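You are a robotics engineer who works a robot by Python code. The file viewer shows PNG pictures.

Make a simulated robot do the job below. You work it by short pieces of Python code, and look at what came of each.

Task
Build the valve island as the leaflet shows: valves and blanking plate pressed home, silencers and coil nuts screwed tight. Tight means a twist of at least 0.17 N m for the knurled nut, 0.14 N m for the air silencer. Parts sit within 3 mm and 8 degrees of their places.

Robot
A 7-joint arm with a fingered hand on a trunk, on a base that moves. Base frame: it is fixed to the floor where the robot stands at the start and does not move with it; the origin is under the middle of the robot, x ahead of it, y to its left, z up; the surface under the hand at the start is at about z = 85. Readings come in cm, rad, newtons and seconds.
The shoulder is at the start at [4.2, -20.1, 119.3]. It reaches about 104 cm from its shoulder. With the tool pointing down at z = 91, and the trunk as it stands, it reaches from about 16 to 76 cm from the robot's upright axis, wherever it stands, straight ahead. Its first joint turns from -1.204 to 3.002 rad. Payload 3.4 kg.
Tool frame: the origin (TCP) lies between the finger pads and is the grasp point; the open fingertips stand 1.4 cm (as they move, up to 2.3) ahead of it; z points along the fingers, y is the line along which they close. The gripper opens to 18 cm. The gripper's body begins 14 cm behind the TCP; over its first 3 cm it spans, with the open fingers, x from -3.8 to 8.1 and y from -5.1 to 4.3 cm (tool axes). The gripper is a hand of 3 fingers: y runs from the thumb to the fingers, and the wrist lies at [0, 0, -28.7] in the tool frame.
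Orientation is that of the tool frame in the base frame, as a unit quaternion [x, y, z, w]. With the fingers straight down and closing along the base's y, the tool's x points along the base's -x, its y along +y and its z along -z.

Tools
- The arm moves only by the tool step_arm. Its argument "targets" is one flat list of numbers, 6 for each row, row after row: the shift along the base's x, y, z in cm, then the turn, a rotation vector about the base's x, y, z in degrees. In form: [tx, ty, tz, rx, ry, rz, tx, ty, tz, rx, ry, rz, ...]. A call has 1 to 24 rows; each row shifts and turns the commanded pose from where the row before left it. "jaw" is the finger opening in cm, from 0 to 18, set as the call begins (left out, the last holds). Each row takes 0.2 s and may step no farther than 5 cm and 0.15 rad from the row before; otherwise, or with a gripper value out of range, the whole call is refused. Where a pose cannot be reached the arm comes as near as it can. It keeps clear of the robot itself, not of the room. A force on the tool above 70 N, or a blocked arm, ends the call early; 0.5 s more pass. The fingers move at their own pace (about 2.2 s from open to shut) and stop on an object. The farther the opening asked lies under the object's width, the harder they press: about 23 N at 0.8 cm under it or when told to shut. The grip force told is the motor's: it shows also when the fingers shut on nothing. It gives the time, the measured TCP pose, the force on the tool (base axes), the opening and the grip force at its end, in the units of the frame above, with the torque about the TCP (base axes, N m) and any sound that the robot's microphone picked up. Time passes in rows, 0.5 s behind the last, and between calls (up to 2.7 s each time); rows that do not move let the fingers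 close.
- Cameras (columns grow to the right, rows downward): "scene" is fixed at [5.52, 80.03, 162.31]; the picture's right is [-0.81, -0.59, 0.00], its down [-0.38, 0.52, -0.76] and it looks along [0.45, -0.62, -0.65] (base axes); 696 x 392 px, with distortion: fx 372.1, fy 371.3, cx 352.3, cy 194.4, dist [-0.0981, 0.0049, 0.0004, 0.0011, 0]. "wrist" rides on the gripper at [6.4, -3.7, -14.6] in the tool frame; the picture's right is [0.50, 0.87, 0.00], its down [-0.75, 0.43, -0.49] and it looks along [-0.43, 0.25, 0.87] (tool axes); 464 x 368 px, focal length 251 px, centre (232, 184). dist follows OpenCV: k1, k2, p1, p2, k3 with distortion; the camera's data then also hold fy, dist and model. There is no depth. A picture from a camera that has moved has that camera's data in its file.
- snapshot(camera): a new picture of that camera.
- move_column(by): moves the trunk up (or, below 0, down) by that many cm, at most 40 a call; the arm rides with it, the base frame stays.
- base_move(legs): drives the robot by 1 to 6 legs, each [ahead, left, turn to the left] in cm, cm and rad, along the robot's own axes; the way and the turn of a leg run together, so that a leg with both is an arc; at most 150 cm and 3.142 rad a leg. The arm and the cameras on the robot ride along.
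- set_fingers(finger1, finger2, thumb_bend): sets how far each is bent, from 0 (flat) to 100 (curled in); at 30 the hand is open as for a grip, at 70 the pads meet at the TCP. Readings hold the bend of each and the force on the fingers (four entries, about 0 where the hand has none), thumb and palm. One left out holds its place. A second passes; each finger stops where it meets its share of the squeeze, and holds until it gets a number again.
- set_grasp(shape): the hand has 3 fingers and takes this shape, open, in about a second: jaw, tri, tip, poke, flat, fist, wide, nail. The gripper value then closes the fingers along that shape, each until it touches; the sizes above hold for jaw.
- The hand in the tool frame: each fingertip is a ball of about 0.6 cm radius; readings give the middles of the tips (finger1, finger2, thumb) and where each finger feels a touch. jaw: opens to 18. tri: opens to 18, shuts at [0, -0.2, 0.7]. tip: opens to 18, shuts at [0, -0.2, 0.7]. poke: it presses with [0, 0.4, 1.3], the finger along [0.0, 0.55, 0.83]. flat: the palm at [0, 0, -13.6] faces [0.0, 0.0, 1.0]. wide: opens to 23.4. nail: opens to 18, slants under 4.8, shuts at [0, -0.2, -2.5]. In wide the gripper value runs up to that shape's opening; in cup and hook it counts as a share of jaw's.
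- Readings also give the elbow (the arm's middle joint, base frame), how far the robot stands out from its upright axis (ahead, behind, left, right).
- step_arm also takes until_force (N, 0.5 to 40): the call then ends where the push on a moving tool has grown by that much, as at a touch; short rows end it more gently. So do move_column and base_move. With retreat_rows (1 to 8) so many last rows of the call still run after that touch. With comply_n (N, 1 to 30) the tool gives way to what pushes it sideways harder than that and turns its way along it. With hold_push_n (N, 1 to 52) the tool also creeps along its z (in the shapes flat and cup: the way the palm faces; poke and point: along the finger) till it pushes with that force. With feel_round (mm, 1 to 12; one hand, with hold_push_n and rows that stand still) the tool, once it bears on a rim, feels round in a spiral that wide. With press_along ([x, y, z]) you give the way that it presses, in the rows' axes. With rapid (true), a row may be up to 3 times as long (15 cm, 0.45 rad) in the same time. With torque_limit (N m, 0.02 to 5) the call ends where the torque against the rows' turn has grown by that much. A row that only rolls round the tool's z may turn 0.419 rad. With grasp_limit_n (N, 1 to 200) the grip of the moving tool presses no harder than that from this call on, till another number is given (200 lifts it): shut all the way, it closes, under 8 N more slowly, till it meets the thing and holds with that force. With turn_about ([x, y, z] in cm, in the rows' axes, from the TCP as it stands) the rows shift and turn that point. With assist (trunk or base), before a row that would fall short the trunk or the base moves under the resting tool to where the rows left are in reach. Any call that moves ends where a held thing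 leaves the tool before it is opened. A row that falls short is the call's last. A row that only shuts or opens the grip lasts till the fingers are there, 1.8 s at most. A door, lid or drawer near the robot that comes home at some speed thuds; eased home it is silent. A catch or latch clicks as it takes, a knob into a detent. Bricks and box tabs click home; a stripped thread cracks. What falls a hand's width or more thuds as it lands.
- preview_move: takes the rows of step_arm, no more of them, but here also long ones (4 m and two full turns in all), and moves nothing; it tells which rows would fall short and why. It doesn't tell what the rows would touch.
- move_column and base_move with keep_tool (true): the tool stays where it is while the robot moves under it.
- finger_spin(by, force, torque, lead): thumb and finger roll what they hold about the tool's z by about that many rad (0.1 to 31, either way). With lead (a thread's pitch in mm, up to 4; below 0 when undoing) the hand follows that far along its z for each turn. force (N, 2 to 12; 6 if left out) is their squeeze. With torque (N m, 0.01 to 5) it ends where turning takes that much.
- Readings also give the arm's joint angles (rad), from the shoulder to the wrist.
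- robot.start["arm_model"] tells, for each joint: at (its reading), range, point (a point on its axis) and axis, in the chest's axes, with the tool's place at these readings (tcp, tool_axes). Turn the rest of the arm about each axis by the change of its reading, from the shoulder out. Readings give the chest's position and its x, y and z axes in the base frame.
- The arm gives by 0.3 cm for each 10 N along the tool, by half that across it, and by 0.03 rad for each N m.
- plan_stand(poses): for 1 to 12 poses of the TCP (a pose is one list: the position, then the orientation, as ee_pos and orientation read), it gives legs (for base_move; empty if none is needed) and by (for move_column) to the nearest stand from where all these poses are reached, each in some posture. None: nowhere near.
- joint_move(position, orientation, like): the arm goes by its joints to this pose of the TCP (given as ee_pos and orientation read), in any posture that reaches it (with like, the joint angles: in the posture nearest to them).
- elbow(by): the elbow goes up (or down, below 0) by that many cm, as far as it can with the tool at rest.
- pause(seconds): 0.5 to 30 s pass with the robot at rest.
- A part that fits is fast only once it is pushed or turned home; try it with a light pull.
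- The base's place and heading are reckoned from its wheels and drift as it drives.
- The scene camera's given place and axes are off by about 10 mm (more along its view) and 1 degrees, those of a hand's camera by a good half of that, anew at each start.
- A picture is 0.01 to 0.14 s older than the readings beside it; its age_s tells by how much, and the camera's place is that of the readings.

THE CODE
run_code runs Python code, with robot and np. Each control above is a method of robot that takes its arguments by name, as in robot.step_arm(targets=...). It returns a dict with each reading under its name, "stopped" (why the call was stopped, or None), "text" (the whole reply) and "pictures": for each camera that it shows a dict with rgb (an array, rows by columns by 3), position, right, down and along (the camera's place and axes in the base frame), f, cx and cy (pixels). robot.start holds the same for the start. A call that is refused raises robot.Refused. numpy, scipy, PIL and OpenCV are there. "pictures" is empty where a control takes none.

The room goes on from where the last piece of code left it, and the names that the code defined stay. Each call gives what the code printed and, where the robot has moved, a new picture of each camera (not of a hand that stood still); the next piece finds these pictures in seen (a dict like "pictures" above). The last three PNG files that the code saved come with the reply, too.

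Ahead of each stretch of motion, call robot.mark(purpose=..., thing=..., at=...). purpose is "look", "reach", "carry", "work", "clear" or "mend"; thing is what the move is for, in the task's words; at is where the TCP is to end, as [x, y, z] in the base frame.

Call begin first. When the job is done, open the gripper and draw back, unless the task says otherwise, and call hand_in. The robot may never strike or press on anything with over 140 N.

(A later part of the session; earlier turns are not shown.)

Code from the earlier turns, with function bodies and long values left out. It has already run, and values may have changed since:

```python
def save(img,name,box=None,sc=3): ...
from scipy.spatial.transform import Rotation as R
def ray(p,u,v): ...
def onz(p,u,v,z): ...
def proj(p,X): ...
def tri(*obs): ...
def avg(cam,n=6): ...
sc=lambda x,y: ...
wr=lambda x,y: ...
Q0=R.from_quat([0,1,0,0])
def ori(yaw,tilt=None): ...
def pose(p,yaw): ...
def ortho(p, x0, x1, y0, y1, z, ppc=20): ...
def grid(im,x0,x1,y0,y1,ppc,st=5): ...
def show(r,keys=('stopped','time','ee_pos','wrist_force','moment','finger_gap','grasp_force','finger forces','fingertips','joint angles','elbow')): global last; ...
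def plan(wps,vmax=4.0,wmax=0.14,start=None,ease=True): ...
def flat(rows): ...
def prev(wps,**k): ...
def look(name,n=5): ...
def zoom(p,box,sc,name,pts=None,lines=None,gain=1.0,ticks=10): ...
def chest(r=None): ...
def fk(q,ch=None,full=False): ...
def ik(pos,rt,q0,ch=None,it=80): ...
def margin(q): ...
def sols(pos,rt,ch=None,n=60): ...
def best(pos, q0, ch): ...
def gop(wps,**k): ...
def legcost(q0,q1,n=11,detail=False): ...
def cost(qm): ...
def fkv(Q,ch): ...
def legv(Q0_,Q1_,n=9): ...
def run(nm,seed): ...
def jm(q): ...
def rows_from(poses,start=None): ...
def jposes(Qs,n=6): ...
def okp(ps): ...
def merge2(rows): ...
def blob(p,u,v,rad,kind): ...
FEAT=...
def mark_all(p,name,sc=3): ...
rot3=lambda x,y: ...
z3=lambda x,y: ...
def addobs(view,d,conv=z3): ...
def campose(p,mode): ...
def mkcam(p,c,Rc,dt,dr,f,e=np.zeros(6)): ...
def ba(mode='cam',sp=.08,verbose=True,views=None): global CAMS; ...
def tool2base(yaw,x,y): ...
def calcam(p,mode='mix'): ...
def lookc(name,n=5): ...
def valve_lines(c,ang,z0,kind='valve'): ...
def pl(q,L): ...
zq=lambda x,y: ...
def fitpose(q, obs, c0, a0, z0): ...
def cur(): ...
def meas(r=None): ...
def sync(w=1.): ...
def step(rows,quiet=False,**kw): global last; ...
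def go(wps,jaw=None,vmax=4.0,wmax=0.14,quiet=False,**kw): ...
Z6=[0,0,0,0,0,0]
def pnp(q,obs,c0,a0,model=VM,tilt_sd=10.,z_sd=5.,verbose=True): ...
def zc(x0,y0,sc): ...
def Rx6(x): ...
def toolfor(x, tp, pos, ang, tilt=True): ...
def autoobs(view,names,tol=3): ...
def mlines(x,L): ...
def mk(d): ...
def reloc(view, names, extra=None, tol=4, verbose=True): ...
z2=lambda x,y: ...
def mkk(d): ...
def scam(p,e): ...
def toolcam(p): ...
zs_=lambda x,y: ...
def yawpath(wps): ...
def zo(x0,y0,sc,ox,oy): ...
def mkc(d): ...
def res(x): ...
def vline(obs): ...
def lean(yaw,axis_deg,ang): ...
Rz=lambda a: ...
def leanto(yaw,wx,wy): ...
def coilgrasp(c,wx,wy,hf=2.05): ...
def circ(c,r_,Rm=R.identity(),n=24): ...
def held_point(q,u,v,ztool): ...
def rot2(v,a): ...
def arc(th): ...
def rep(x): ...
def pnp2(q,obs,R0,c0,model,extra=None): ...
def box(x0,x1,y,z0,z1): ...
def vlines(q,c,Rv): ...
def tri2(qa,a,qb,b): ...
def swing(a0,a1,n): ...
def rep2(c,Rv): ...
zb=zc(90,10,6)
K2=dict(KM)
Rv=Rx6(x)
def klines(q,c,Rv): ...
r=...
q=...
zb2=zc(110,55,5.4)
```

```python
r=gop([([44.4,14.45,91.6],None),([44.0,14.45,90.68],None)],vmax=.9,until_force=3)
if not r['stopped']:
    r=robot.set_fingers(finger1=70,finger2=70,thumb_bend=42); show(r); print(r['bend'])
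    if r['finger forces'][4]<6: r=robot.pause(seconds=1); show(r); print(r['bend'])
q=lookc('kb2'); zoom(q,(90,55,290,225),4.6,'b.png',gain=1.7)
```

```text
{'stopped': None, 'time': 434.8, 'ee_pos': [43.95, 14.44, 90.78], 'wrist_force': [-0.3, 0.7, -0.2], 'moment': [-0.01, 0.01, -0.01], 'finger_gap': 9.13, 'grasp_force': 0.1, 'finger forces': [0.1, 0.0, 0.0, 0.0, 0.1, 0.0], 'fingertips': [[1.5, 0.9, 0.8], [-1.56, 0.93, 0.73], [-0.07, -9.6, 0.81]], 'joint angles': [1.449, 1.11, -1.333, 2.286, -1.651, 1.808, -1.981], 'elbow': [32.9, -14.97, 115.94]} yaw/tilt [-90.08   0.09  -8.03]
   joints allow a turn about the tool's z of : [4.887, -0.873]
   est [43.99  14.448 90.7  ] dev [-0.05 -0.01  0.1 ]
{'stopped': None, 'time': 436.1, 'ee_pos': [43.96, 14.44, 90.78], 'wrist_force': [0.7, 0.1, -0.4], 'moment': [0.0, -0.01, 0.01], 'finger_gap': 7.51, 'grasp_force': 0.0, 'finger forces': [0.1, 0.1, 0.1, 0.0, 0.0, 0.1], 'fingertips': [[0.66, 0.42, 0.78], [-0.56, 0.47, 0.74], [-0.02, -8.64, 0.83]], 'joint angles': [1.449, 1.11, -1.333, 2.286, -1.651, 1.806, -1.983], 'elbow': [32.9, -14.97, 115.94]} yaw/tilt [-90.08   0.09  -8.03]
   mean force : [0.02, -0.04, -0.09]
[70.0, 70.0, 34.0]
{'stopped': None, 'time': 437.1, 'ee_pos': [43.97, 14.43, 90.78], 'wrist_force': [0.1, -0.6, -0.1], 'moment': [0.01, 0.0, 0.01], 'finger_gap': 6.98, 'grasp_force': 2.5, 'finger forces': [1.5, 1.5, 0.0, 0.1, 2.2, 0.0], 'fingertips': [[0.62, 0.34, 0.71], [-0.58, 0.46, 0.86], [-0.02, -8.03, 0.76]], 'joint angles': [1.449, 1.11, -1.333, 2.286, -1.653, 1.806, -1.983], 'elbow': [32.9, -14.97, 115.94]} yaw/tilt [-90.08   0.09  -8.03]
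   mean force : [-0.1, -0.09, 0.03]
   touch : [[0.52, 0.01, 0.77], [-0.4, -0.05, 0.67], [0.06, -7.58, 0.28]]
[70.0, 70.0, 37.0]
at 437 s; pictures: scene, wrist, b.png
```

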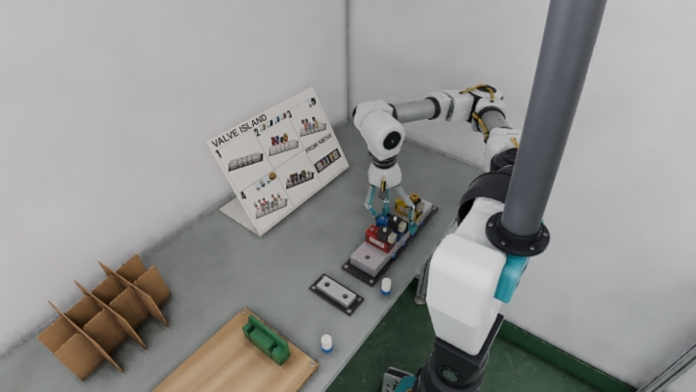

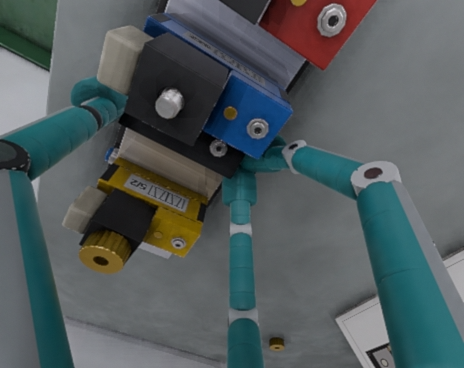

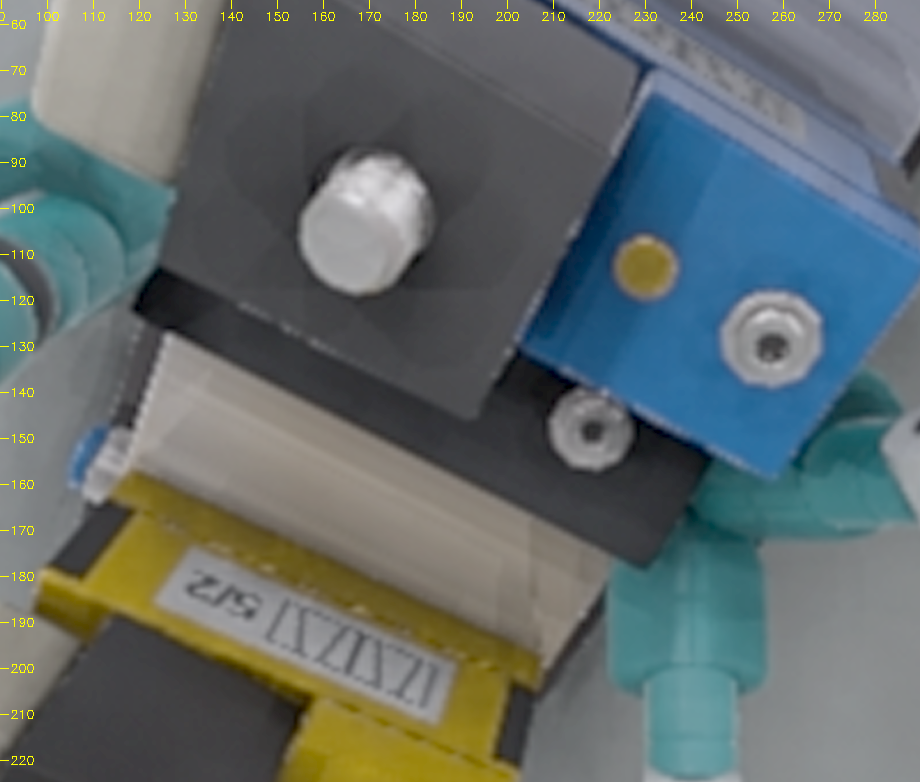

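```python
r=robot.pause(seconds=1); show(r); print(r['bend'])
if r['finger forces'][4]>5:
    sync(1.); p0=cur()[0]
    r=gop([(p0+[0,-0.35,0.55],ori(270,[-3,0,0])),(p0+[-0.03,-1.7,0.85],ori(270,[8,0,0]))],vmax=.4,wmax=.05,until_force=5)
q=lookc('kb3'); zoom(q,(90,55,290,225),4.6,'b.png',gain=1.7)
```

```text
{'stopped': None, 'time': 438.1, 'ee_pos': [43.97, 14.43, 90.77], 'wrist_force': [0.3, 0.8, 0.2], 'moment': [0.01, -0.01, -0.01], 'finger_gap': 6.88, 'grasp_force': 3.9, 'finger forces': [2.2, 2.3, 0.0, 0.1, 3.2, 0.1], 'fingertips': [[0.58, 0.27, 0.75], [-0.43, 0.21, 0.73], [0.0, -8.18, 0.74]], 'joint angles': [1.449, 1.11, -1.333, 2.286, -1.653, 1.806, -1.983], 'elbow': [32.9, -14.97, 115.94]} yaw/tilt [-90.08   0.09  -8.03]
   mean force : [0.2, -0.18, -0.08]
   touch : [[0.41, -0.25, 0.73], [-0.47, -0.25, 0.71], [0.01, -7.7, 0.23]]
[70.0, 70.0, 37.0]
at 438 s; pictures: scene, wrist, b.png
```

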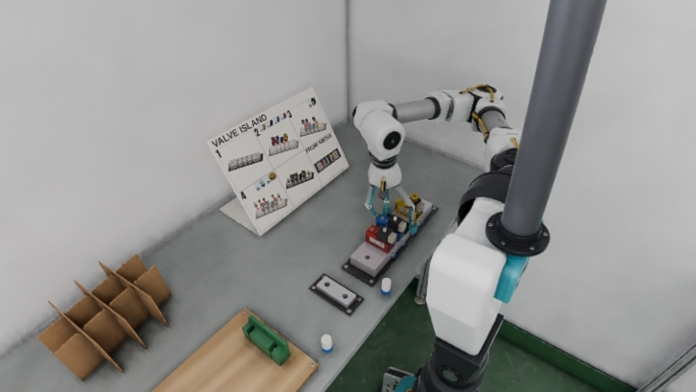

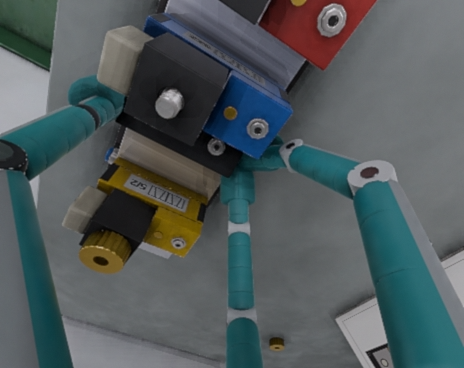

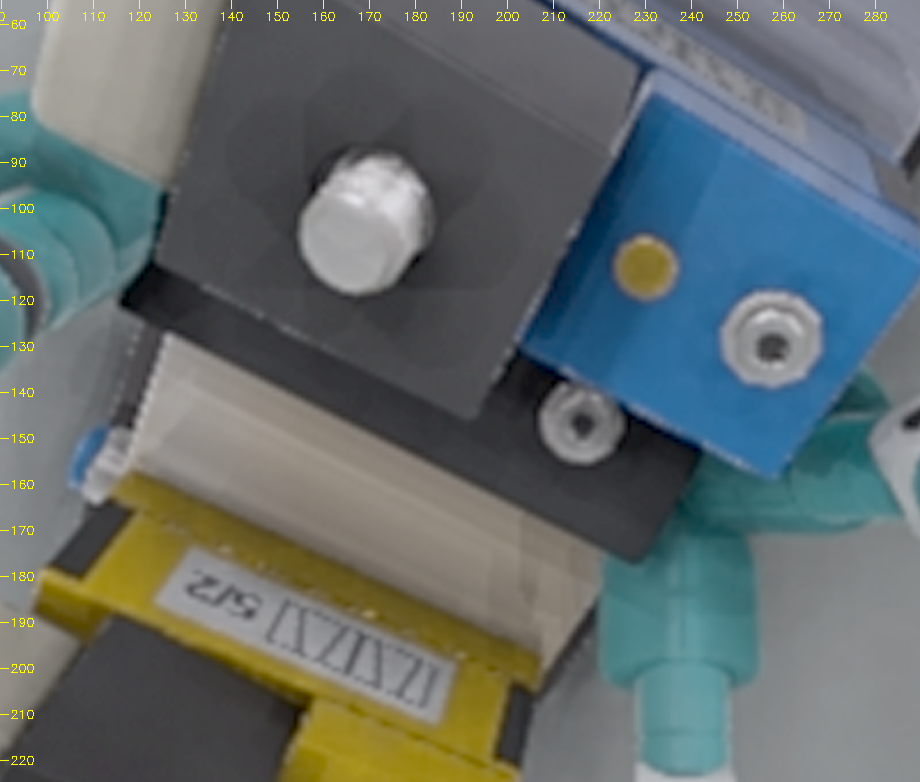

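```python
r=robot.set_fingers(finger1=72,finger2=72,thumb_bend=50); show(r); print(r['bend'])
if r['finger forces'][4]>4:
    sync(1.); p0=cur()[0]
    r=gop([(p0+[0.05,-0.35,0.55],ori(270,[-3,0,0])),(p0+[0.15,-1.7,0.85],ori(270,[8,0,0]))],vmax=.4,wmax=.05,until_force=5)
q=lookc('kb3'); zoom(q,(90,55,290,225),4.6,'b.png',gain=1.7)
```

```text
{'stopped': None, 'time': 439.1, 'ee_pos': [43.97, 14.43, 90.77], 'wrist_force': [0.9, -1.2, -0.3], 'moment': [-0.02, -0.08, 0.02], 'finger_gap': 6.82, 'grasp_force': 5.3, 'finger forces': [0.0, 6.0, 0.0, 0.1, 6.2, 0.0], 'fingertips': [[0.47, 0.46, 0.62], [-0.49, 0.29, 0.59], [0.02, -7.92, 0.8]], 'joint angles': [1.449, 1.11, -1.333, 2.286, -1.653, 1.806, -1.983], 'elbow': [32.9, -14.97, 115.94]} yaw/tilt [-90.08   0.09  -8.03]
   mean force : [0.02, 0.3, 0.09]
   touch : [None, [-0.34, -0.04, 0.6], [0.04, -7.43, 0.41]]
[70.0, 70.0, 37.0]
{'stopped': None, 'time': 441.1, 'ee_pos': [44.0, 12.68, 91.65], 'wrist_force': [0.4, 0.1, 0.0], 'moment': [0.01, -0.03, 0.01], 'finger_gap': 6.82, 'grasp_force': 5.9, 'finger forces': [0.1, 5.9, 0.0, 0.0, 6.2, 0.1], 'fingertips': [[0.39, 0.35, 0.56], [-0.49, 0.29, 0.59], [0.06, -8.08, 0.88]], 'joint angles': [1.37, 1.405, -1.262, 2.248, -1.492, 1.525, -2.304], 'elbow': [22.75, -19.42, 117.82]} yaw/tilt [-89.83  -0.07   8.03]
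   touch : [None, [-0.42, 0.07, 0.6], [0.04, -7.6, 0.42]]
   joints allow a turn about the tool's z of : [5.236, -0.698]
   est [44.096 12.72  91.626] dev [-0.12 -0.05  0.03]
at 441 s; pictures: scene, wrist, b.png
```

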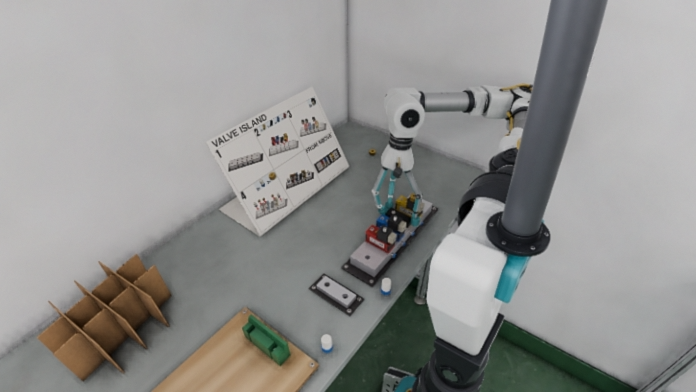

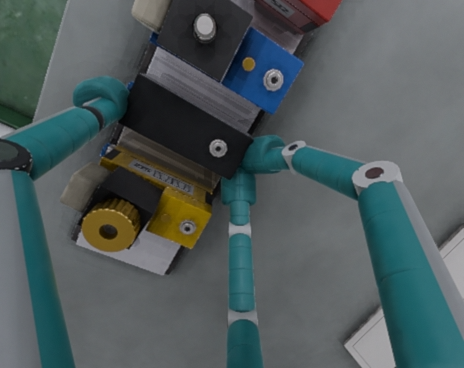

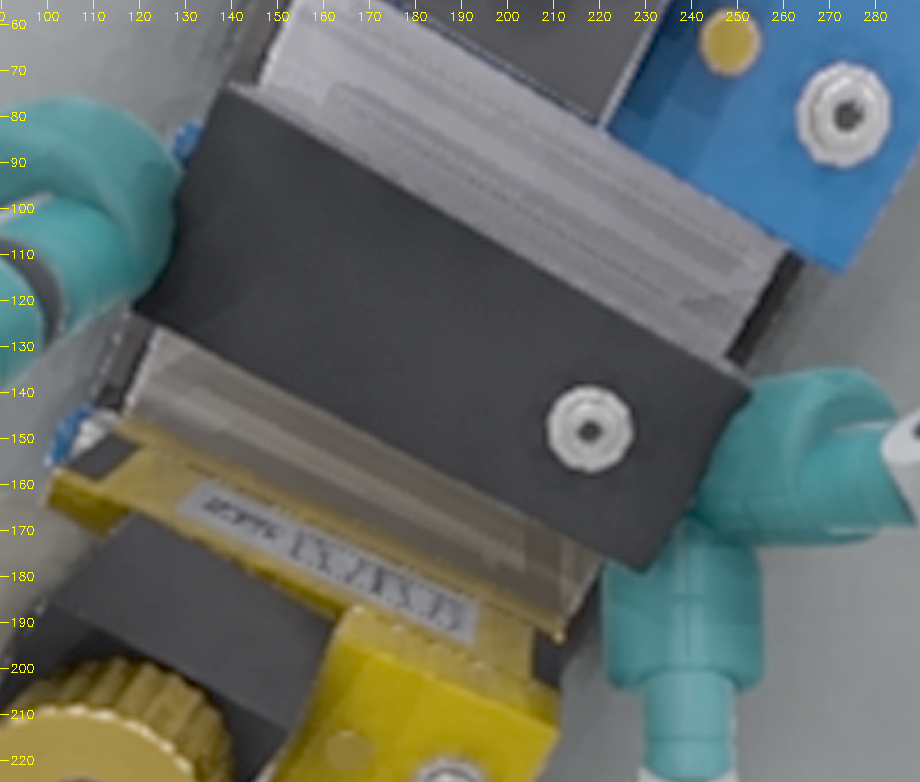

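```python
zb=zc(90,55,4.6)
q=reloc('kb3',['B_btn','Y_btn'],extra={'cRB':(166.5,274.8)} if False else None)
obs={k:zb(*v) for k,v in {'f-':(226,88),'f+':(131,309),'r-':(751,393),'r+':(645,573),'btn':(590,428)}.items()}
x=pnp(q,obs,[40.14,13,90.05],180,model=K2,tilt_sd=10.,z_sd=.15)
Rv=Rx6(x); print('holes',(Rv.apply([[-1.2,0,0],[2.4,0,0]])+x[:3]).round(2))
tp=cur(); pos,rot=toolfor(x,tp,[40.13,12.99,x[2]],180.); print(pos,tp[0],(rot*Q0.inv()).as_euler('zyx',degrees=True))
zoom(q,(90,55,290,225),4.6,'b.png',gain=1.7,lines=klines(q,x[:3],Rv))
```

```text
reloc [-0.024  0.009 -0.058] [ 0.015  0.008 -0.033] {'B_btn': [0.1, 0.1], 'Y_btn': [-0.1, -0.1]}
pnp [ 40.272  13.214  90.388 179.569  -3.268  -1.283] res [ 0.   0.2  0.2 -0.2 -0.1 -0.5 -0.4 -0.   0.3  0.4]
holes [[41.47 13.21 90.41]
 [37.87 13.23 90.33]]
[43.985 12.458 91.51 ] [44.096 12.72  91.626] [-89.759   1.335  11.267]
at 441 s; pictures: b.png
```

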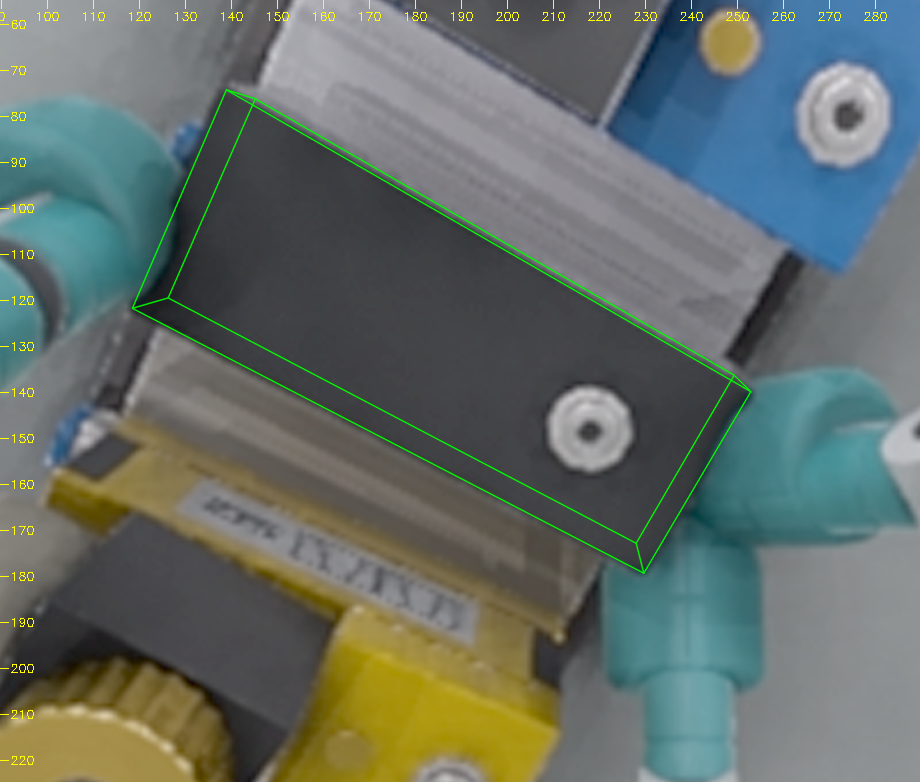

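```python
p0=cur()[0]
r=gop([(p0+[-0.12,-0.17,-0.2],ori(270.2,[10,0,0]))],vmax=.3,wmax=.03,quiet=True)
r=step([[0,0,-.12,0,0,0]]*11,until_force=4)
q=lookc('kb4'); zoom(q,(90,55,290,225),4.6,'b.png',gain=1.7,lines=klines(q,np.array([40.13,12.99,89.6]),R.from_euler('z',180,degrees=True)))
```

```text
{'stopped': "stopped in row 9: the force on the tool changed by as much as was asked; the commanded pose now lies on the row's line, as far along as the tool got", 'time': 444.2, 'ee_pos': [43.95, 12.54, 90.8], 'wrist_force': [-0.9, -0.9, 0.0], 'moment': [-0.02, 0.0, 0.04], 'finger_gap': 6.79, 'grasp_force': 4.1, 'finger forces': [0.0, 3.8, 0.1, 0.0, 4.7, 0.0], 'fingertips': [[0.41, 0.4, 0.65], [-0.53, 0.37, 0.58], [-0.01, -7.85, 0.82]], 'joint angles': [1.34, 1.435, -1.269, 2.246, -1.492, 1.475, -2.34], 'elbow': [21.59, -19.61, 117.43]} yaw/tilt [-89.82  -0.23   9.65]
   touch : [None, [-0.28, 0.11, 0.58], [-0.04, -7.49, 0.41]]
   joints allow a turn about the tool's z of : [5.236, -0.524]
   stopped in row 9 : the force on the tool changed by as much as was asked; the commanded pose now lies on the row's line, as far along as the tool got
   est [43.95 12.54 90.8 ] dev [-0.037  0.038  0.721]
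at 444 s; pictures: scene, wrist, b.png
```

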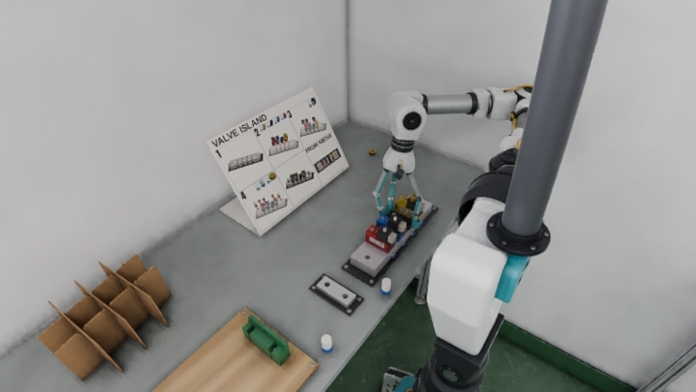

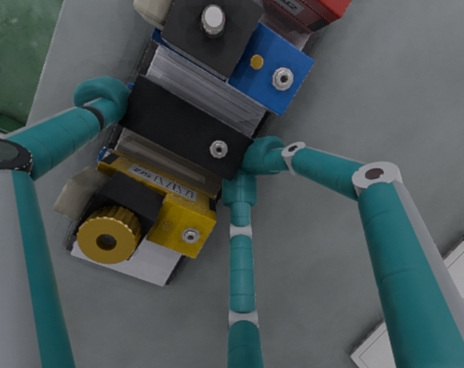

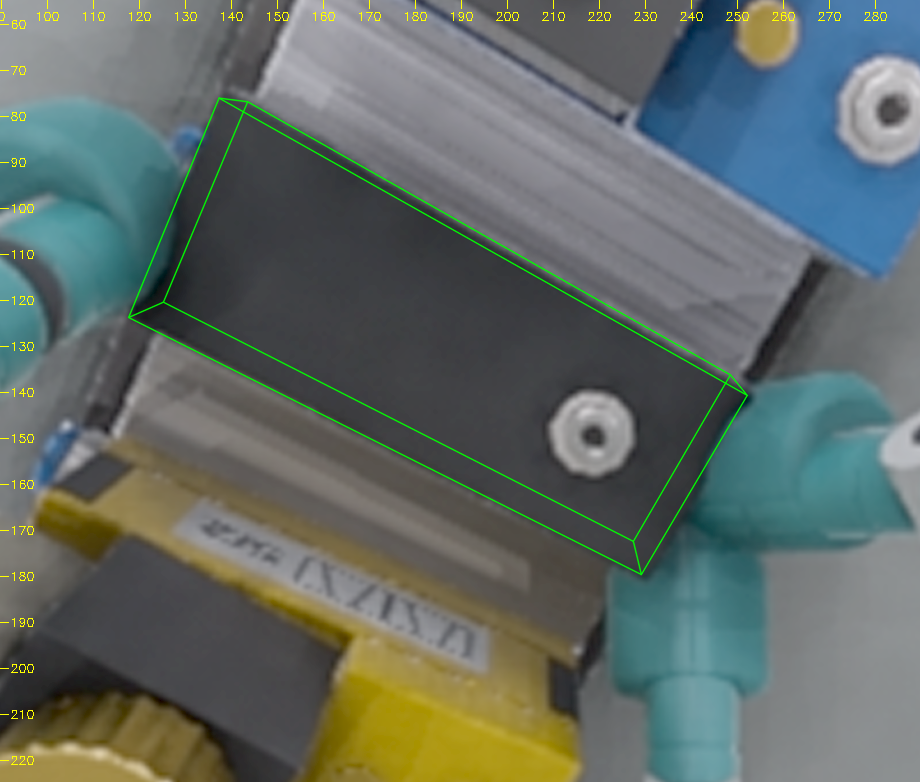

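```python
tq=toolcam(q)
def onplane(u,v,az,off):
    n=np.array([np.sin(np.radians(az)),-np.cos(np.radians(az)),0]); o,d=ray(tq,u,v); t=(off-o@n)/(d@n); X=o+t*d
    return round(X@np.array([np.cos(np.radians(az)),np.sin(np.radians(az)),0]),2),round(X[2],2)
for off in (0.6,0.9,1.2): print(off,'distal',onplane(294,149,30,off),'knuckle',onplane(376,175,30,off))
for u,v in [(240,230),(241,315)]:
    o,d=ray(tq,u,v); print([ (o+d*(z-o[2])/d[2]).round(1) for z in (-1.5,-2,-2.5,-5,-6,-7)])
zoom(q,(200,100,464,368),3.4,'a.png',gain=1.2,ticks=20)
```

```text
0.6 distal (np.float64(3.46), np.float64(-2.5)) knuckle (np.float64(5.31), np.float64(-7.09))
0.9 distal (np.float64(3.44), np.float64(-3.11)) knuckle (np.float64(5.2), np.float64(-7.47))
1.2 distal (np.float64(3.42), np.float64(-3.73)) knuckle (np.float64(5.08), np.float64(-7.84))
[array([-3.3,  2. , -1.5]), array([-3. ,  1.8, -2. ]), array([-2.6,  1.6, -2.5]), array([-0.9,  0.4, -5. ]), array([-0.1, -0.1, -6. ]), array([ 0.6, -0.5, -7. ])]
[array([-11.3,   6.9,  -1.5]), array([-10.7,   6.5,  -2. ]), array([-10. ,   6.1,  -2.5]), array([-6.7,  3.9, -5. ]), array([-5.4,  3.1, -6. ]), array([-4. ,  2.3, -7. ])]
at 444 s; pictures: a.png
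```

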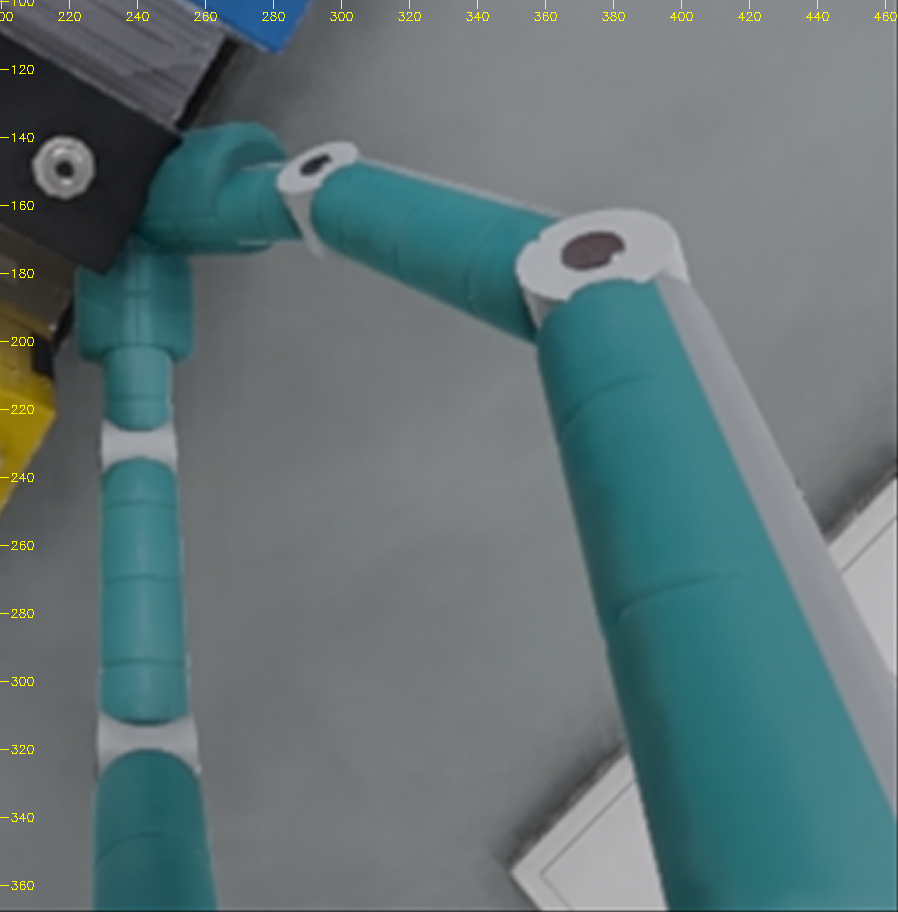

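```python
r=robot.set_fingers(finger1=66,finger2=66,thumb_bend=31); show(r); print(r['bend']); sync(1.)
p0=cur()[0]
r=gop([(p0+[0.25,0.1,1.0],ori(270,[7,0,0])),([44.1,13.0,93.2],ori(270))],vmax=.7,wmax=.05,until_force=3,grasp_limit_n=20)
q=lookc('kb5'); zoom(q,(90,55,290,225),4.6,'b.png',gain=1.7,lines=klines(q,np.array([40.13,12.99,89.6]),R.from_euler('z',180,degrees=True)))
```

```text
{'stopped': None, 'time': 445.6, 'ee_pos': [43.99, 12.52, 90.77], 'wrist_force': [-0.2, 0.3, 0.5], 'moment': [-0.01, -0.01, 0.01], 'finger_gap': 8.81, 'grasp_force': 0.0, 'finger forces': [0.0, 0.0, 0.1, 0.1, 0.0, 0.1], 'fingertips': [[1.35, 0.76, 0.7], [-1.39, 0.83, 0.79], [-0.06, -9.43, 0.78]], 'joint angles': [1.339, 1.436, -1.269, 2.246, -1.494, 1.473, -2.34], 'elbow': [21.4, -19.65, 117.56]} yaw/tilt [-89.9   -0.24   9.66]
   mean force : [-0.54, -0.2, 0.16]
[66.0, 66.0, 31.0]
{'stopped': None, 'time': 447.2, 'ee_pos': [44.01, 12.98, 93.09], 'wrist_force': [0.3, -0.6, -0.3], 'moment': [0.01, 0.0, 0.02], 'finger_gap': 8.84, 'grasp_force': 0.1, 'finger forces': [0.0, 0.0, 0.0, 0.1, 0.0, 0.0], 'fingertips': [[1.35, 0.76, 0.7], [-1.39, 0.83, 0.79], [-0.06, -9.43, 0.78]], 'joint angles': [1.424, 1.279, -1.239, 2.272, -1.539, 1.698, -2.155], 'elbow': [27.24, -17.68, 117.52]} yaw/tilt [-90.    -0.08   0.57]
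   joints allow a turn about the tool's z of : [5.061, -0.698]
   est [44.082 12.996 93.178] dev [-0.09 -0.02 -0.11]
at 447 s; pictures: scene, wrist, b.png
```

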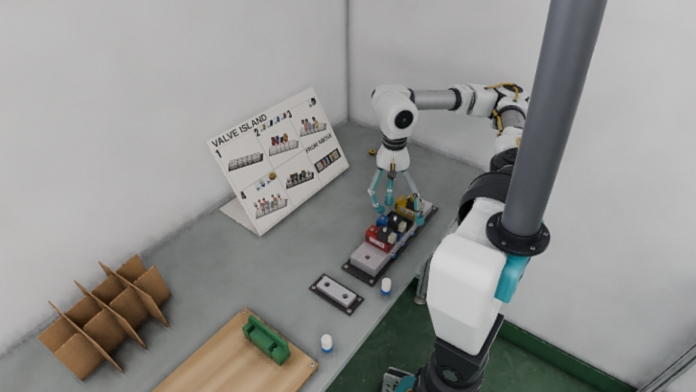

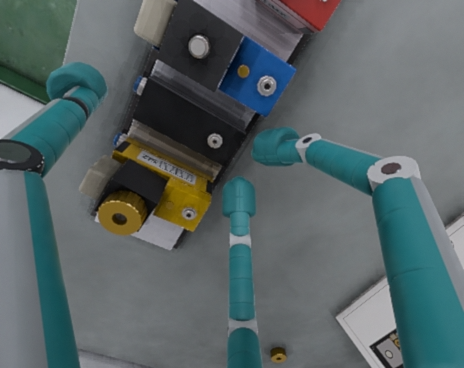

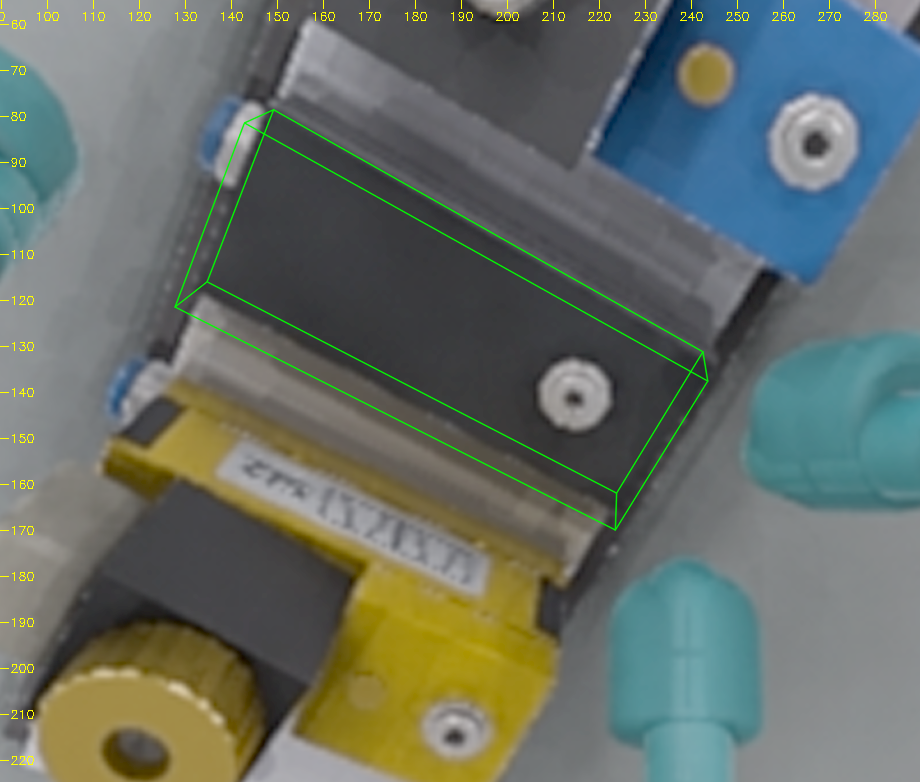

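```python
zb=zc(90,55,4.6)
q=reloc('kb5',['B_btn','Y_btn'])
obs={k:zb(*v) for k,v in {'f-':(252,127),'r+':(612,502),'btn':(575,396),'r-':(708,350)}.items()}
x=pnp(q,obs,[40.14,13,89.5],180,model=K2,tilt_sd=15.,z_sd=.1)
Rv=Rx6(x); print('holes',(Rv.apply([[-1.2,0,0],[2.4,0,0]])+x[:3]).round(2))
print(onz(q,*zb(575,396),90.85))
zoom(q,(90,55,290,225),4.6,'b.png',gain=1.7,lines=klines(q,x[:3],Rv))
```

```text
reloc [-0.001 -0.088 -0.043] [-0.006  0.002 -0.031] {'B_btn': [0.0, 0.1], 'Y_btn': [-0.1, -0.1]}
pnp [ 39.845  12.965  89.526 178.958  -2.89   16.136] res [-0.2 -0.2  0.6 -0.5  0.5  0.  -0.9  0.7]
holes [[41.   12.93 89.19]
 [37.54 13.03 90.19]]
[42.152 13.089 90.85 ]
at 447 s; pictures: b.png
```

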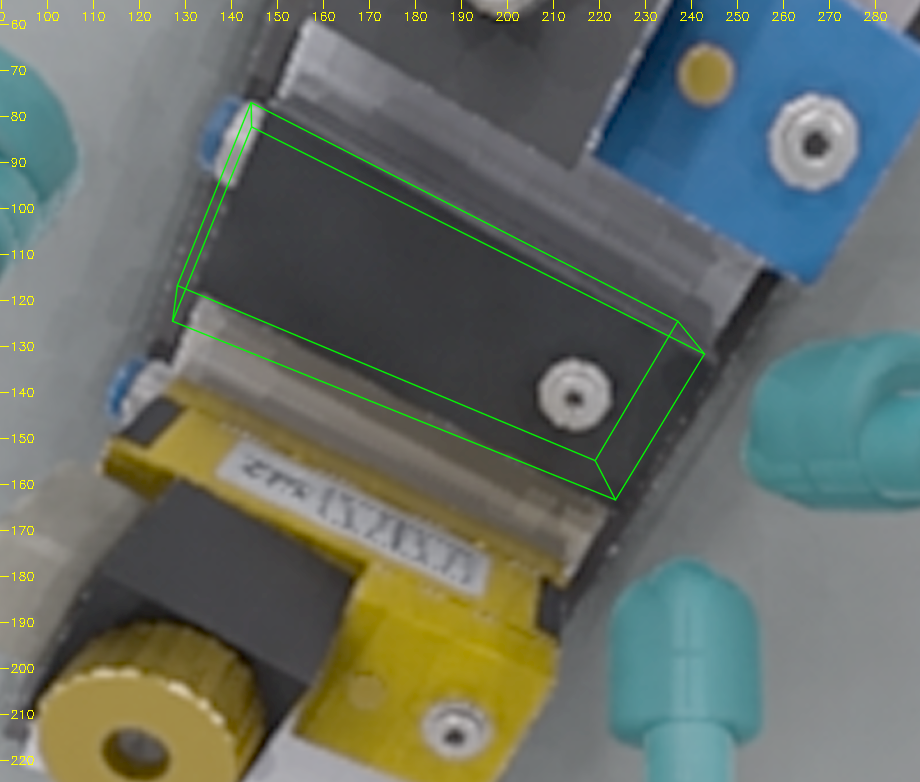

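```python
robot.mark(purpose="mend", thing="blanking plate", at=[39.9,13.0,91.6])
r=gop([([39.95,13.0,93.1],ori(270))],vmax=.5,jaw=0.3,until_force=3)
print(r['bend'])
if not r['stopped']:
    if min(r['bend'])<67: r=step([Z6]*2)
    r=step([[0,0,-.25,0,0,0]]*3+[[0,0,-.15,0,0,0]]*12,until_force=24); print(r.get('heard'))
q=lookc('kb6'); zoom(q,(130,55,330,225),4.6,'b.png',gain=1.7,lines=klines(q,np.array([40.13,12.99,88.85]),R.from_euler('z',180,degrees=True)))
```

```text
{'stopped': None, 'time': 449.9, 'ee_pos': [39.97, 12.9, 93.07], 'wrist_force': [0.0, 0.8, 0.4], 'moment': [0.01, -0.01, -0.05], 'finger_gap': 4.83, 'grasp_force': 0.1, 'finger forces': [0.0, 0.1, 0.1, 0.0, 0.0, 0.0], 'fingertips': [[0.52, 0.06, 0.77], [-0.48, 0.19, 0.79], [0.02, -5.74, 0.65]], 'joint angles': [1.408, 1.349, -1.223, 2.388, -1.518, 1.682, -2.105], 'elbow': [24.73, -18.84, 117.57]} yaw/tilt [-90.    -0.08   0.57]
   joints allow a turn about the tool's z of : [5.061, -0.873]
   est [39.954 12.98  93.094] dev [ 0.02 -0.1  -0.03]
[70.0, 70.0, 47.0]
{'stopped': None, 'time': 451.2, 'ee_pos': [39.98, 12.91, 93.07], 'wrist_force': [-0.6, -0.3, 0.7], 'moment': [0.02, -0.06, -0.03], 'finger_gap': 2.61, 'grasp_force': 0.1, 'finger forces': [0.1, 0.0, 0.0, 0.1, 0.0, 0.1], 'fingertips': [[0.52, 0.06, 0.77], [-0.48, 0.19, 0.79], [0.08, -3.57, 0.7]], 'joint angles': [1.408, 1.349, -1.223, 2.388, -1.518, 1.682, -2.107], 'elbow': [24.73, -18.84, 117.57]} yaw/tilt [-90.    -0.08   0.57]
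   mean force : [-0.19, 0.08, -0.01]
   joints allow a turn about the tool's z of : [5.061, -0.873]
   est [39.959 12.966 93.089] dev [ 0.026 -0.07  -0.024]
{'stopped': "stopped in row 15: the force on the tool changed by as much as was asked; the commanded pose now lies on the row's line, as far along as the tool got", 'time': 455.1, 'ee_pos': [39.9, 12.87, 91.65], 'wrist_force': [0.6, 0.1, 2.9], 'moment': [0.01, -0.02, 0.0], 'finger_gap': 0.0, 'grasp_force': 20.2, 'finger forces': [0.0, 0.0, 0.0, 0.1, 0.0, 0.1], 'fingertips': [[0.46, 0.13, 0.72], [-0.3, 0.34, 0.72], [0.05, -0.47, 0.59]], 'joint angles': [1.375, 1.346, -1.234, 2.386, -1.553, 1.663, -2.108], 'elbow': [24.49, -18.86, 117.31]} yaw/tilt [-90.     0.32   0.49]
   joints allow a turn about the tool's z of : [5.061, -0.873]
   heard : snap
   stopped in row 15 : the force on the tool changed by as much as was asked; the commanded pose now lies on the row's line, as far along as the tool got
   est [39.9  12.87 91.65] dev [-0.059 -0.096  1.111]
snap
at 455 s; pictures: scene, wrist, b.png
```

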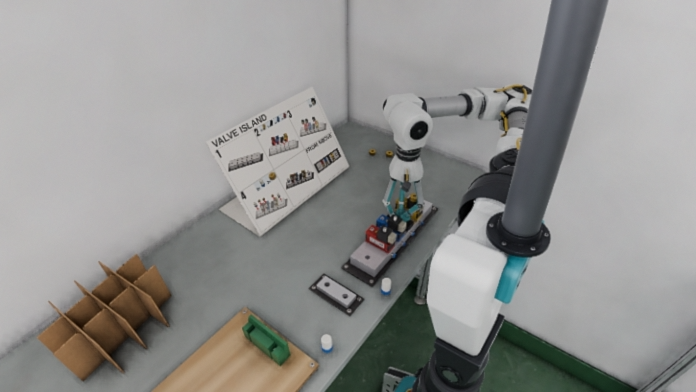

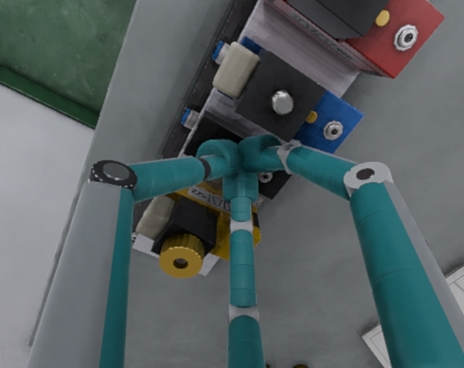

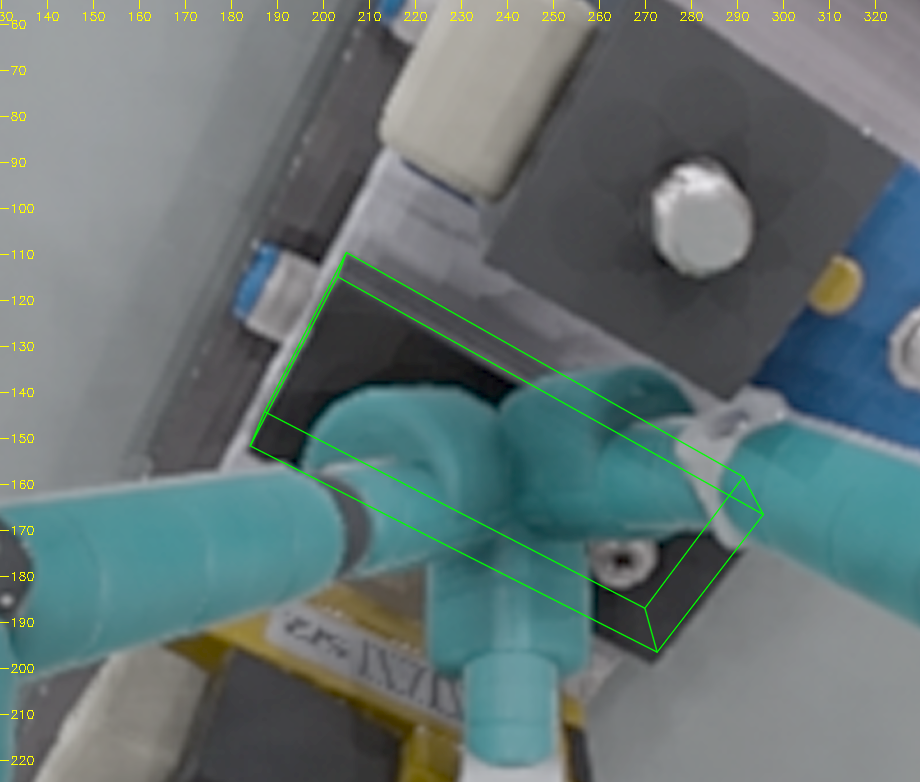

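```python
robot.mark(purpose="clear", thing="blanking plate", at=[40.0,12.9,98.0])
r=gop([([40.0,12.92,98.0],ori(270))],vmax=2.0,quiet=True,grasp_limit_n=6)
robot.mark(purpose="reach", thing="knurled nut", at=[38.93,8.0,96.3])
r=gop([([39.4,10.3,98.6],ori(262)),([38.93,8.0,98.0],ori(255))],vmax=1.0,jaw=3.8)
print(r['bend'])
q=lookc('ta1'); q=reloc('ta1',['K_btn','B_btn','Y_btn']); zoom(q,(170,70,330,230),5.4,'b.png',gain=1.3,pts=proj(q,np.array([[38.93,8.0,95.87],FEAT['K_btn'][0]])))
```

```text
{'stopped': None, 'time': 458.3, 'ee_pos': [39.01, 8.02, 97.89], 'wrist_force': [-0.2, 0.5, -0.1], 'moment': [0.03, 0.01, 0.02], 'finger_gap': 3.76, 'grasp_force': 0.1, 'finger forces': [0.0, 0.0, 0.0, 0.0, 0.0, 0.0], 'fingertips': [[2.18, 1.16, 0.69], [-2.19, 1.34, 0.82], [-0.02, -2.53, 0.66]], 'joint angles': [1.449, 1.501, -1.117, 2.358, -1.4, 1.763, -2.009], 'elbow': [18.84, -19.9, 119.62]} yaw/tilt [-104.79   -0.18    0.14]
   joints allow a turn about the tool's z of : [4.887, -0.873]
   est [38.946  8.004 97.978] dev [ 0.08  0.02 -0.11]
[62.0, 61.0, 61.0]
miss ta1 Y_btn [276.74  155.109] (np.float64(280.40672433490505), np.float64(152.03101177316924))
reloc [-0.044  0.036 -0.07 ] [ 0.02   0.022 -0.001] {'K_btn': [0.0, -0.2], 'B_btn': [-0.0, 0.1]}
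at 458 s; pictures: scene, wrist, b.png
```

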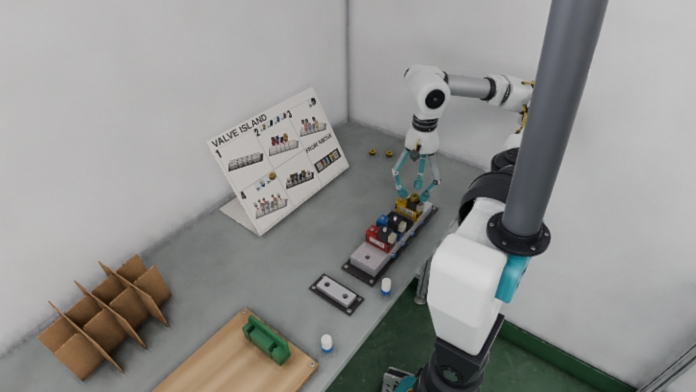

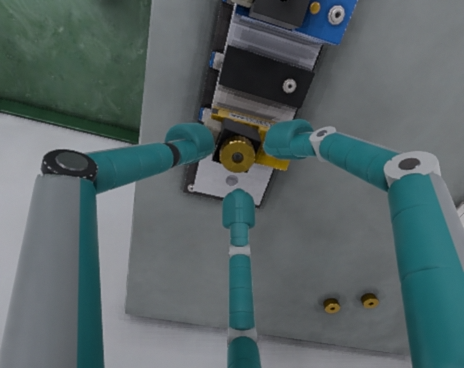

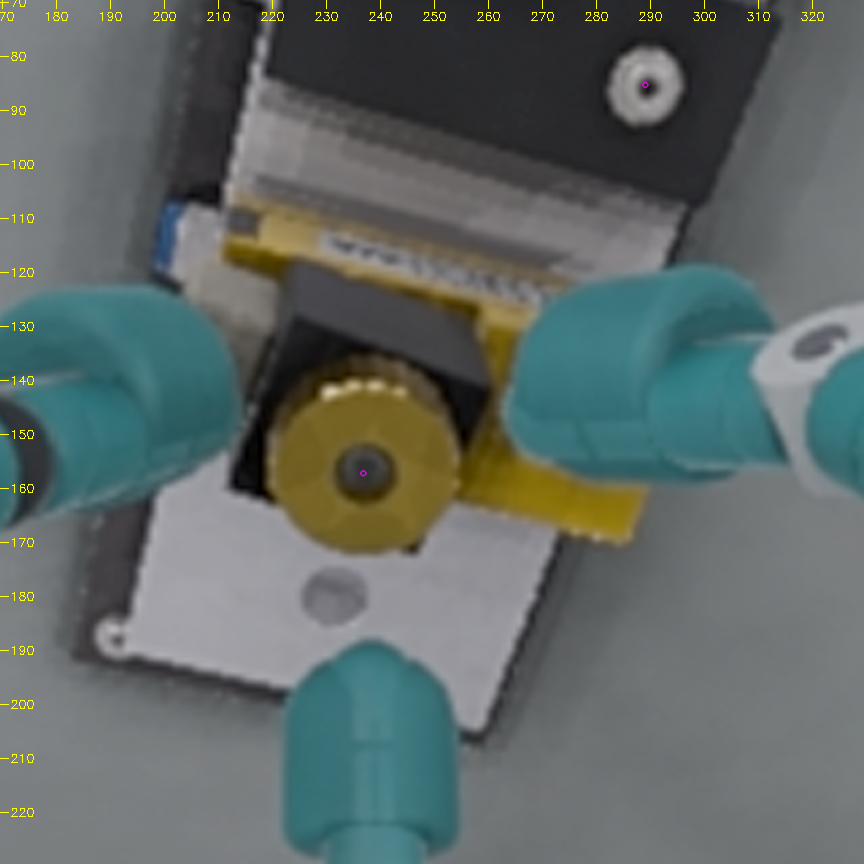

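```python
def nut_in_tool(q,u,v,ztop):
    X=onz(q,u,v,ztop); d=np.linalg.norm(X-q['position']); o,dr=ray(toolcam(q),u,v); return o+dr*d, X
zb=zc(170,70,5.4); nt,X=nut_in_tool(q,*zb(364,470),95.87); print(nt,X)
dxy=meas()[1].apply([nt[0],nt[1],0]); print(dxy)
r=step([[dxy[0],dxy[1],-.55,0,0,0],[0,0,-.6,0,0,0],[0,0,-.47,0,0,0]],until_force=2.5)
q=lookc('ta2'); q=reloc('ta2',['K_btn','B_btn']); zoom(q,(200,125,280,205),10,'b.png',gain=1.3,pts=proj(toolcam(q),np.array([[0,0,.38]])))
```

```text
[-0.111 -0.019  1.879] [38.934  8.042 95.87 ]
[-0.047 -0.102 -0.   ]
{'stopped': None, 'time': 459.4, 'ee_pos': [38.92, 8.02, 96.35], 'wrist_force': [-0.3, 0.0, -0.6], 'moment': [0.01, -0.02, 0.02], 'finger_gap': 3.76, 'grasp_force': 0.0, 'finger forces': [0.0, 0.0, 0.0, 0.0, 0.1, 0.0], 'fingertips': [[2.18, 1.16, 0.69], [-2.19, 1.34, 0.82], [-0.02, -2.53, 0.66]], 'joint angles': [1.417, 1.517, -1.138, 2.37, -1.435, 1.724, -2.019], 'elbow': [18.36, -20.07, 119.41]} yaw/tilt [-104.79   -0.09    0.07]
   joints allow a turn about the tool's z of : [4.887, -0.873]
   est [38.903  7.925 96.356] dev [ 0.021  0.118 -0.008]
reloc [ 0.015  0.052 -0.059] [ 0.027  0.005 -0.007] {'K_btn': [-0.0, -0.2], 'B_btn': [0.0, 0.1]}
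at 459 s; pictures: scene, wrist, b.png
```

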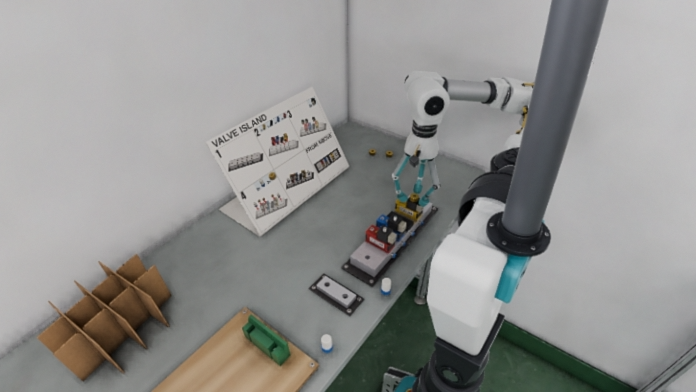

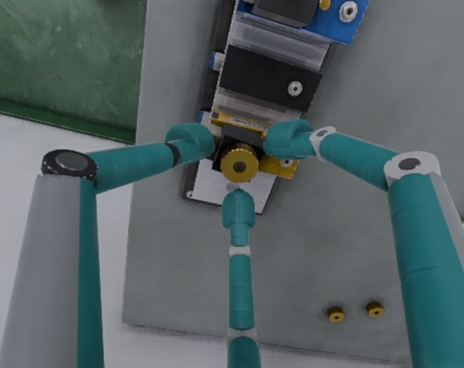

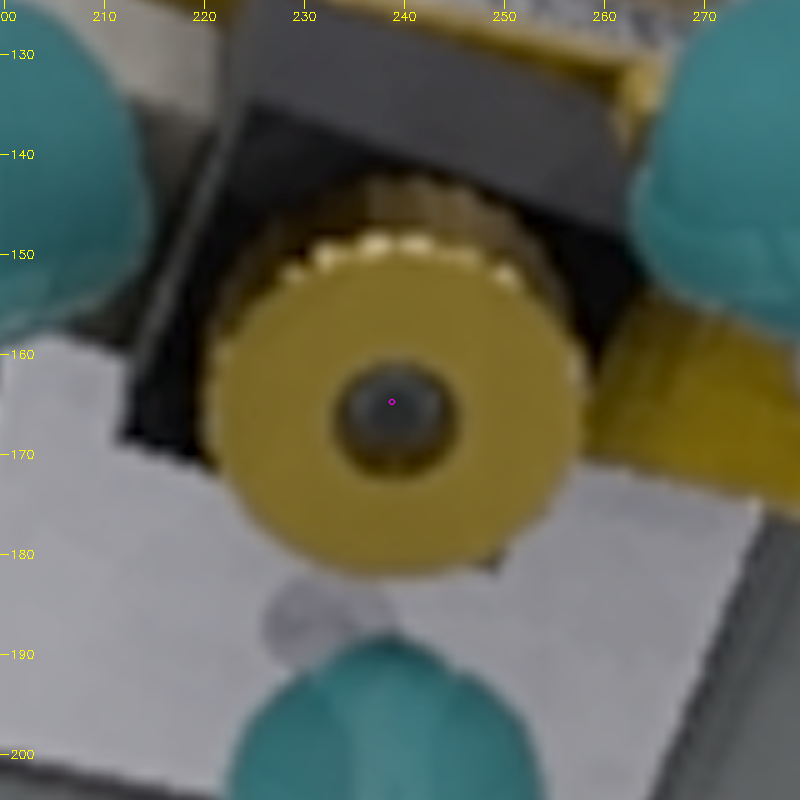

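```python
robot.mark(purpose="work", thing="knurled nut", at=[38.93,8.0,96.3])
r=step([Z6]*4,jaw=0,grasp_limit_n=7)
print(r['mean force'])
```

```text
{'stopped': None, 'time': 461.1, 'ee_pos': [38.92, 7.98, 96.31], 'wrist_force': [-0.3, 0.0, 0.2], 'moment': [0.02, -0.06, 0.0], 'finger_gap': 1.92, 'grasp_force': 6.8, 'finger forces': [7.4, 6.6, 0.1, 0.1, 7.2, 0.0], 'fingertips': [[1.32, 0.81, 0.71], [-1.42, 0.83, 0.71], [-0.04, -1.51, 0.74]], 'joint angles': [1.415, 1.518, -1.138, 2.37, -1.436, 1.723, -2.021], 'elbow': [18.57, -20.06, 119.44]} yaw/tilt [-104.79   -0.09    0.07]
   mean force : [-0.05, 0.38, 0.17]
   touch : [[1.02, 0.54, 0.65], [-1.06, 0.75, 0.72], [0.03, -1.08, 0.66]]
   joints allow a turn about the tool's z of : [4.887, -0.873]
   est [38.907  7.936 96.347] dev [ 0.017  0.055 -0.046]
[-0.05, 0.38, 0.17]
at 461 s; pictures: scene, wrist
```

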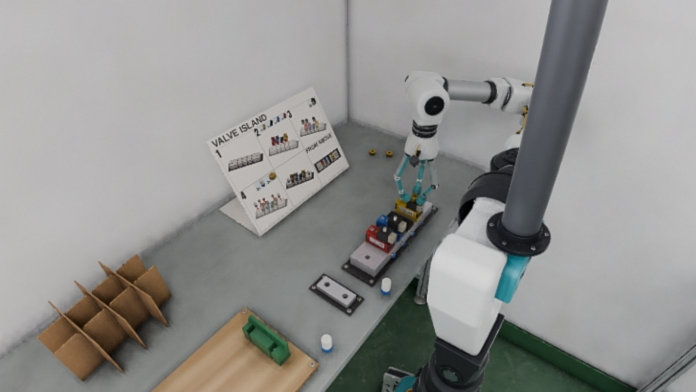

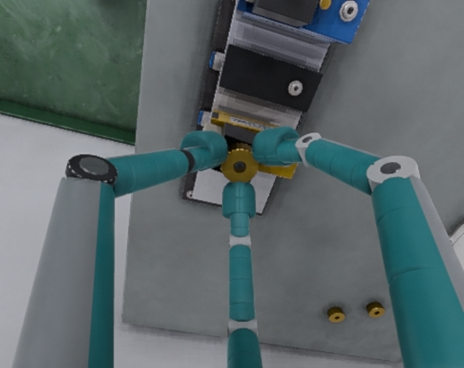

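```python
r=step([[0,0,-.05,0,0,0]]+[[0,0,0,0,0,-2.5]]*8+[Z6]*2,jaw=0,grasp_limit_n=10,torque_limit=0.2,until_force=4)
q=lookc('ta3'); zoom(q,(190,110,290,210),8,'b.png',gain=1.3)
```

```text
{'stopped': None, 'time': 465.1, 'ee_pos': [39.05, 7.96, 96.25], 'wrist_force': [2.7, 1.1, 0.1], 'moment': [-0.02, -0.03, 0.21], 'finger_gap': 1.95, 'grasp_force': 9.6, 'finger forces': [10.9, 13.5, 0.0, 0.1, 9.0, 0.0], 'fingertips': [[1.33, 0.62, 0.64], [-1.33, 1.13, 0.71], [-0.04, -1.51, 0.74]], 'joint angles': [1.403, 1.515, -1.126, 2.368, -1.438, 1.724, -1.676], 'elbow': [18.52, -19.91, 119.29]} yaw/tilt [-124.56   -0.05   -0.1 ]
   mean force : [2.93, 2.37, 0.84]
   touch : [[0.97, 0.51, 0.68], [-1.16, 0.84, 0.68], [-0.09, -1.08, 0.68]]
   joints allow a turn about the tool's z of : [4.538, -1.222]
   est [38.935  7.941 96.288] dev [ 0.143  0.024 -0.047]
at 465 s; pictures: scene, wrist, b.png
```

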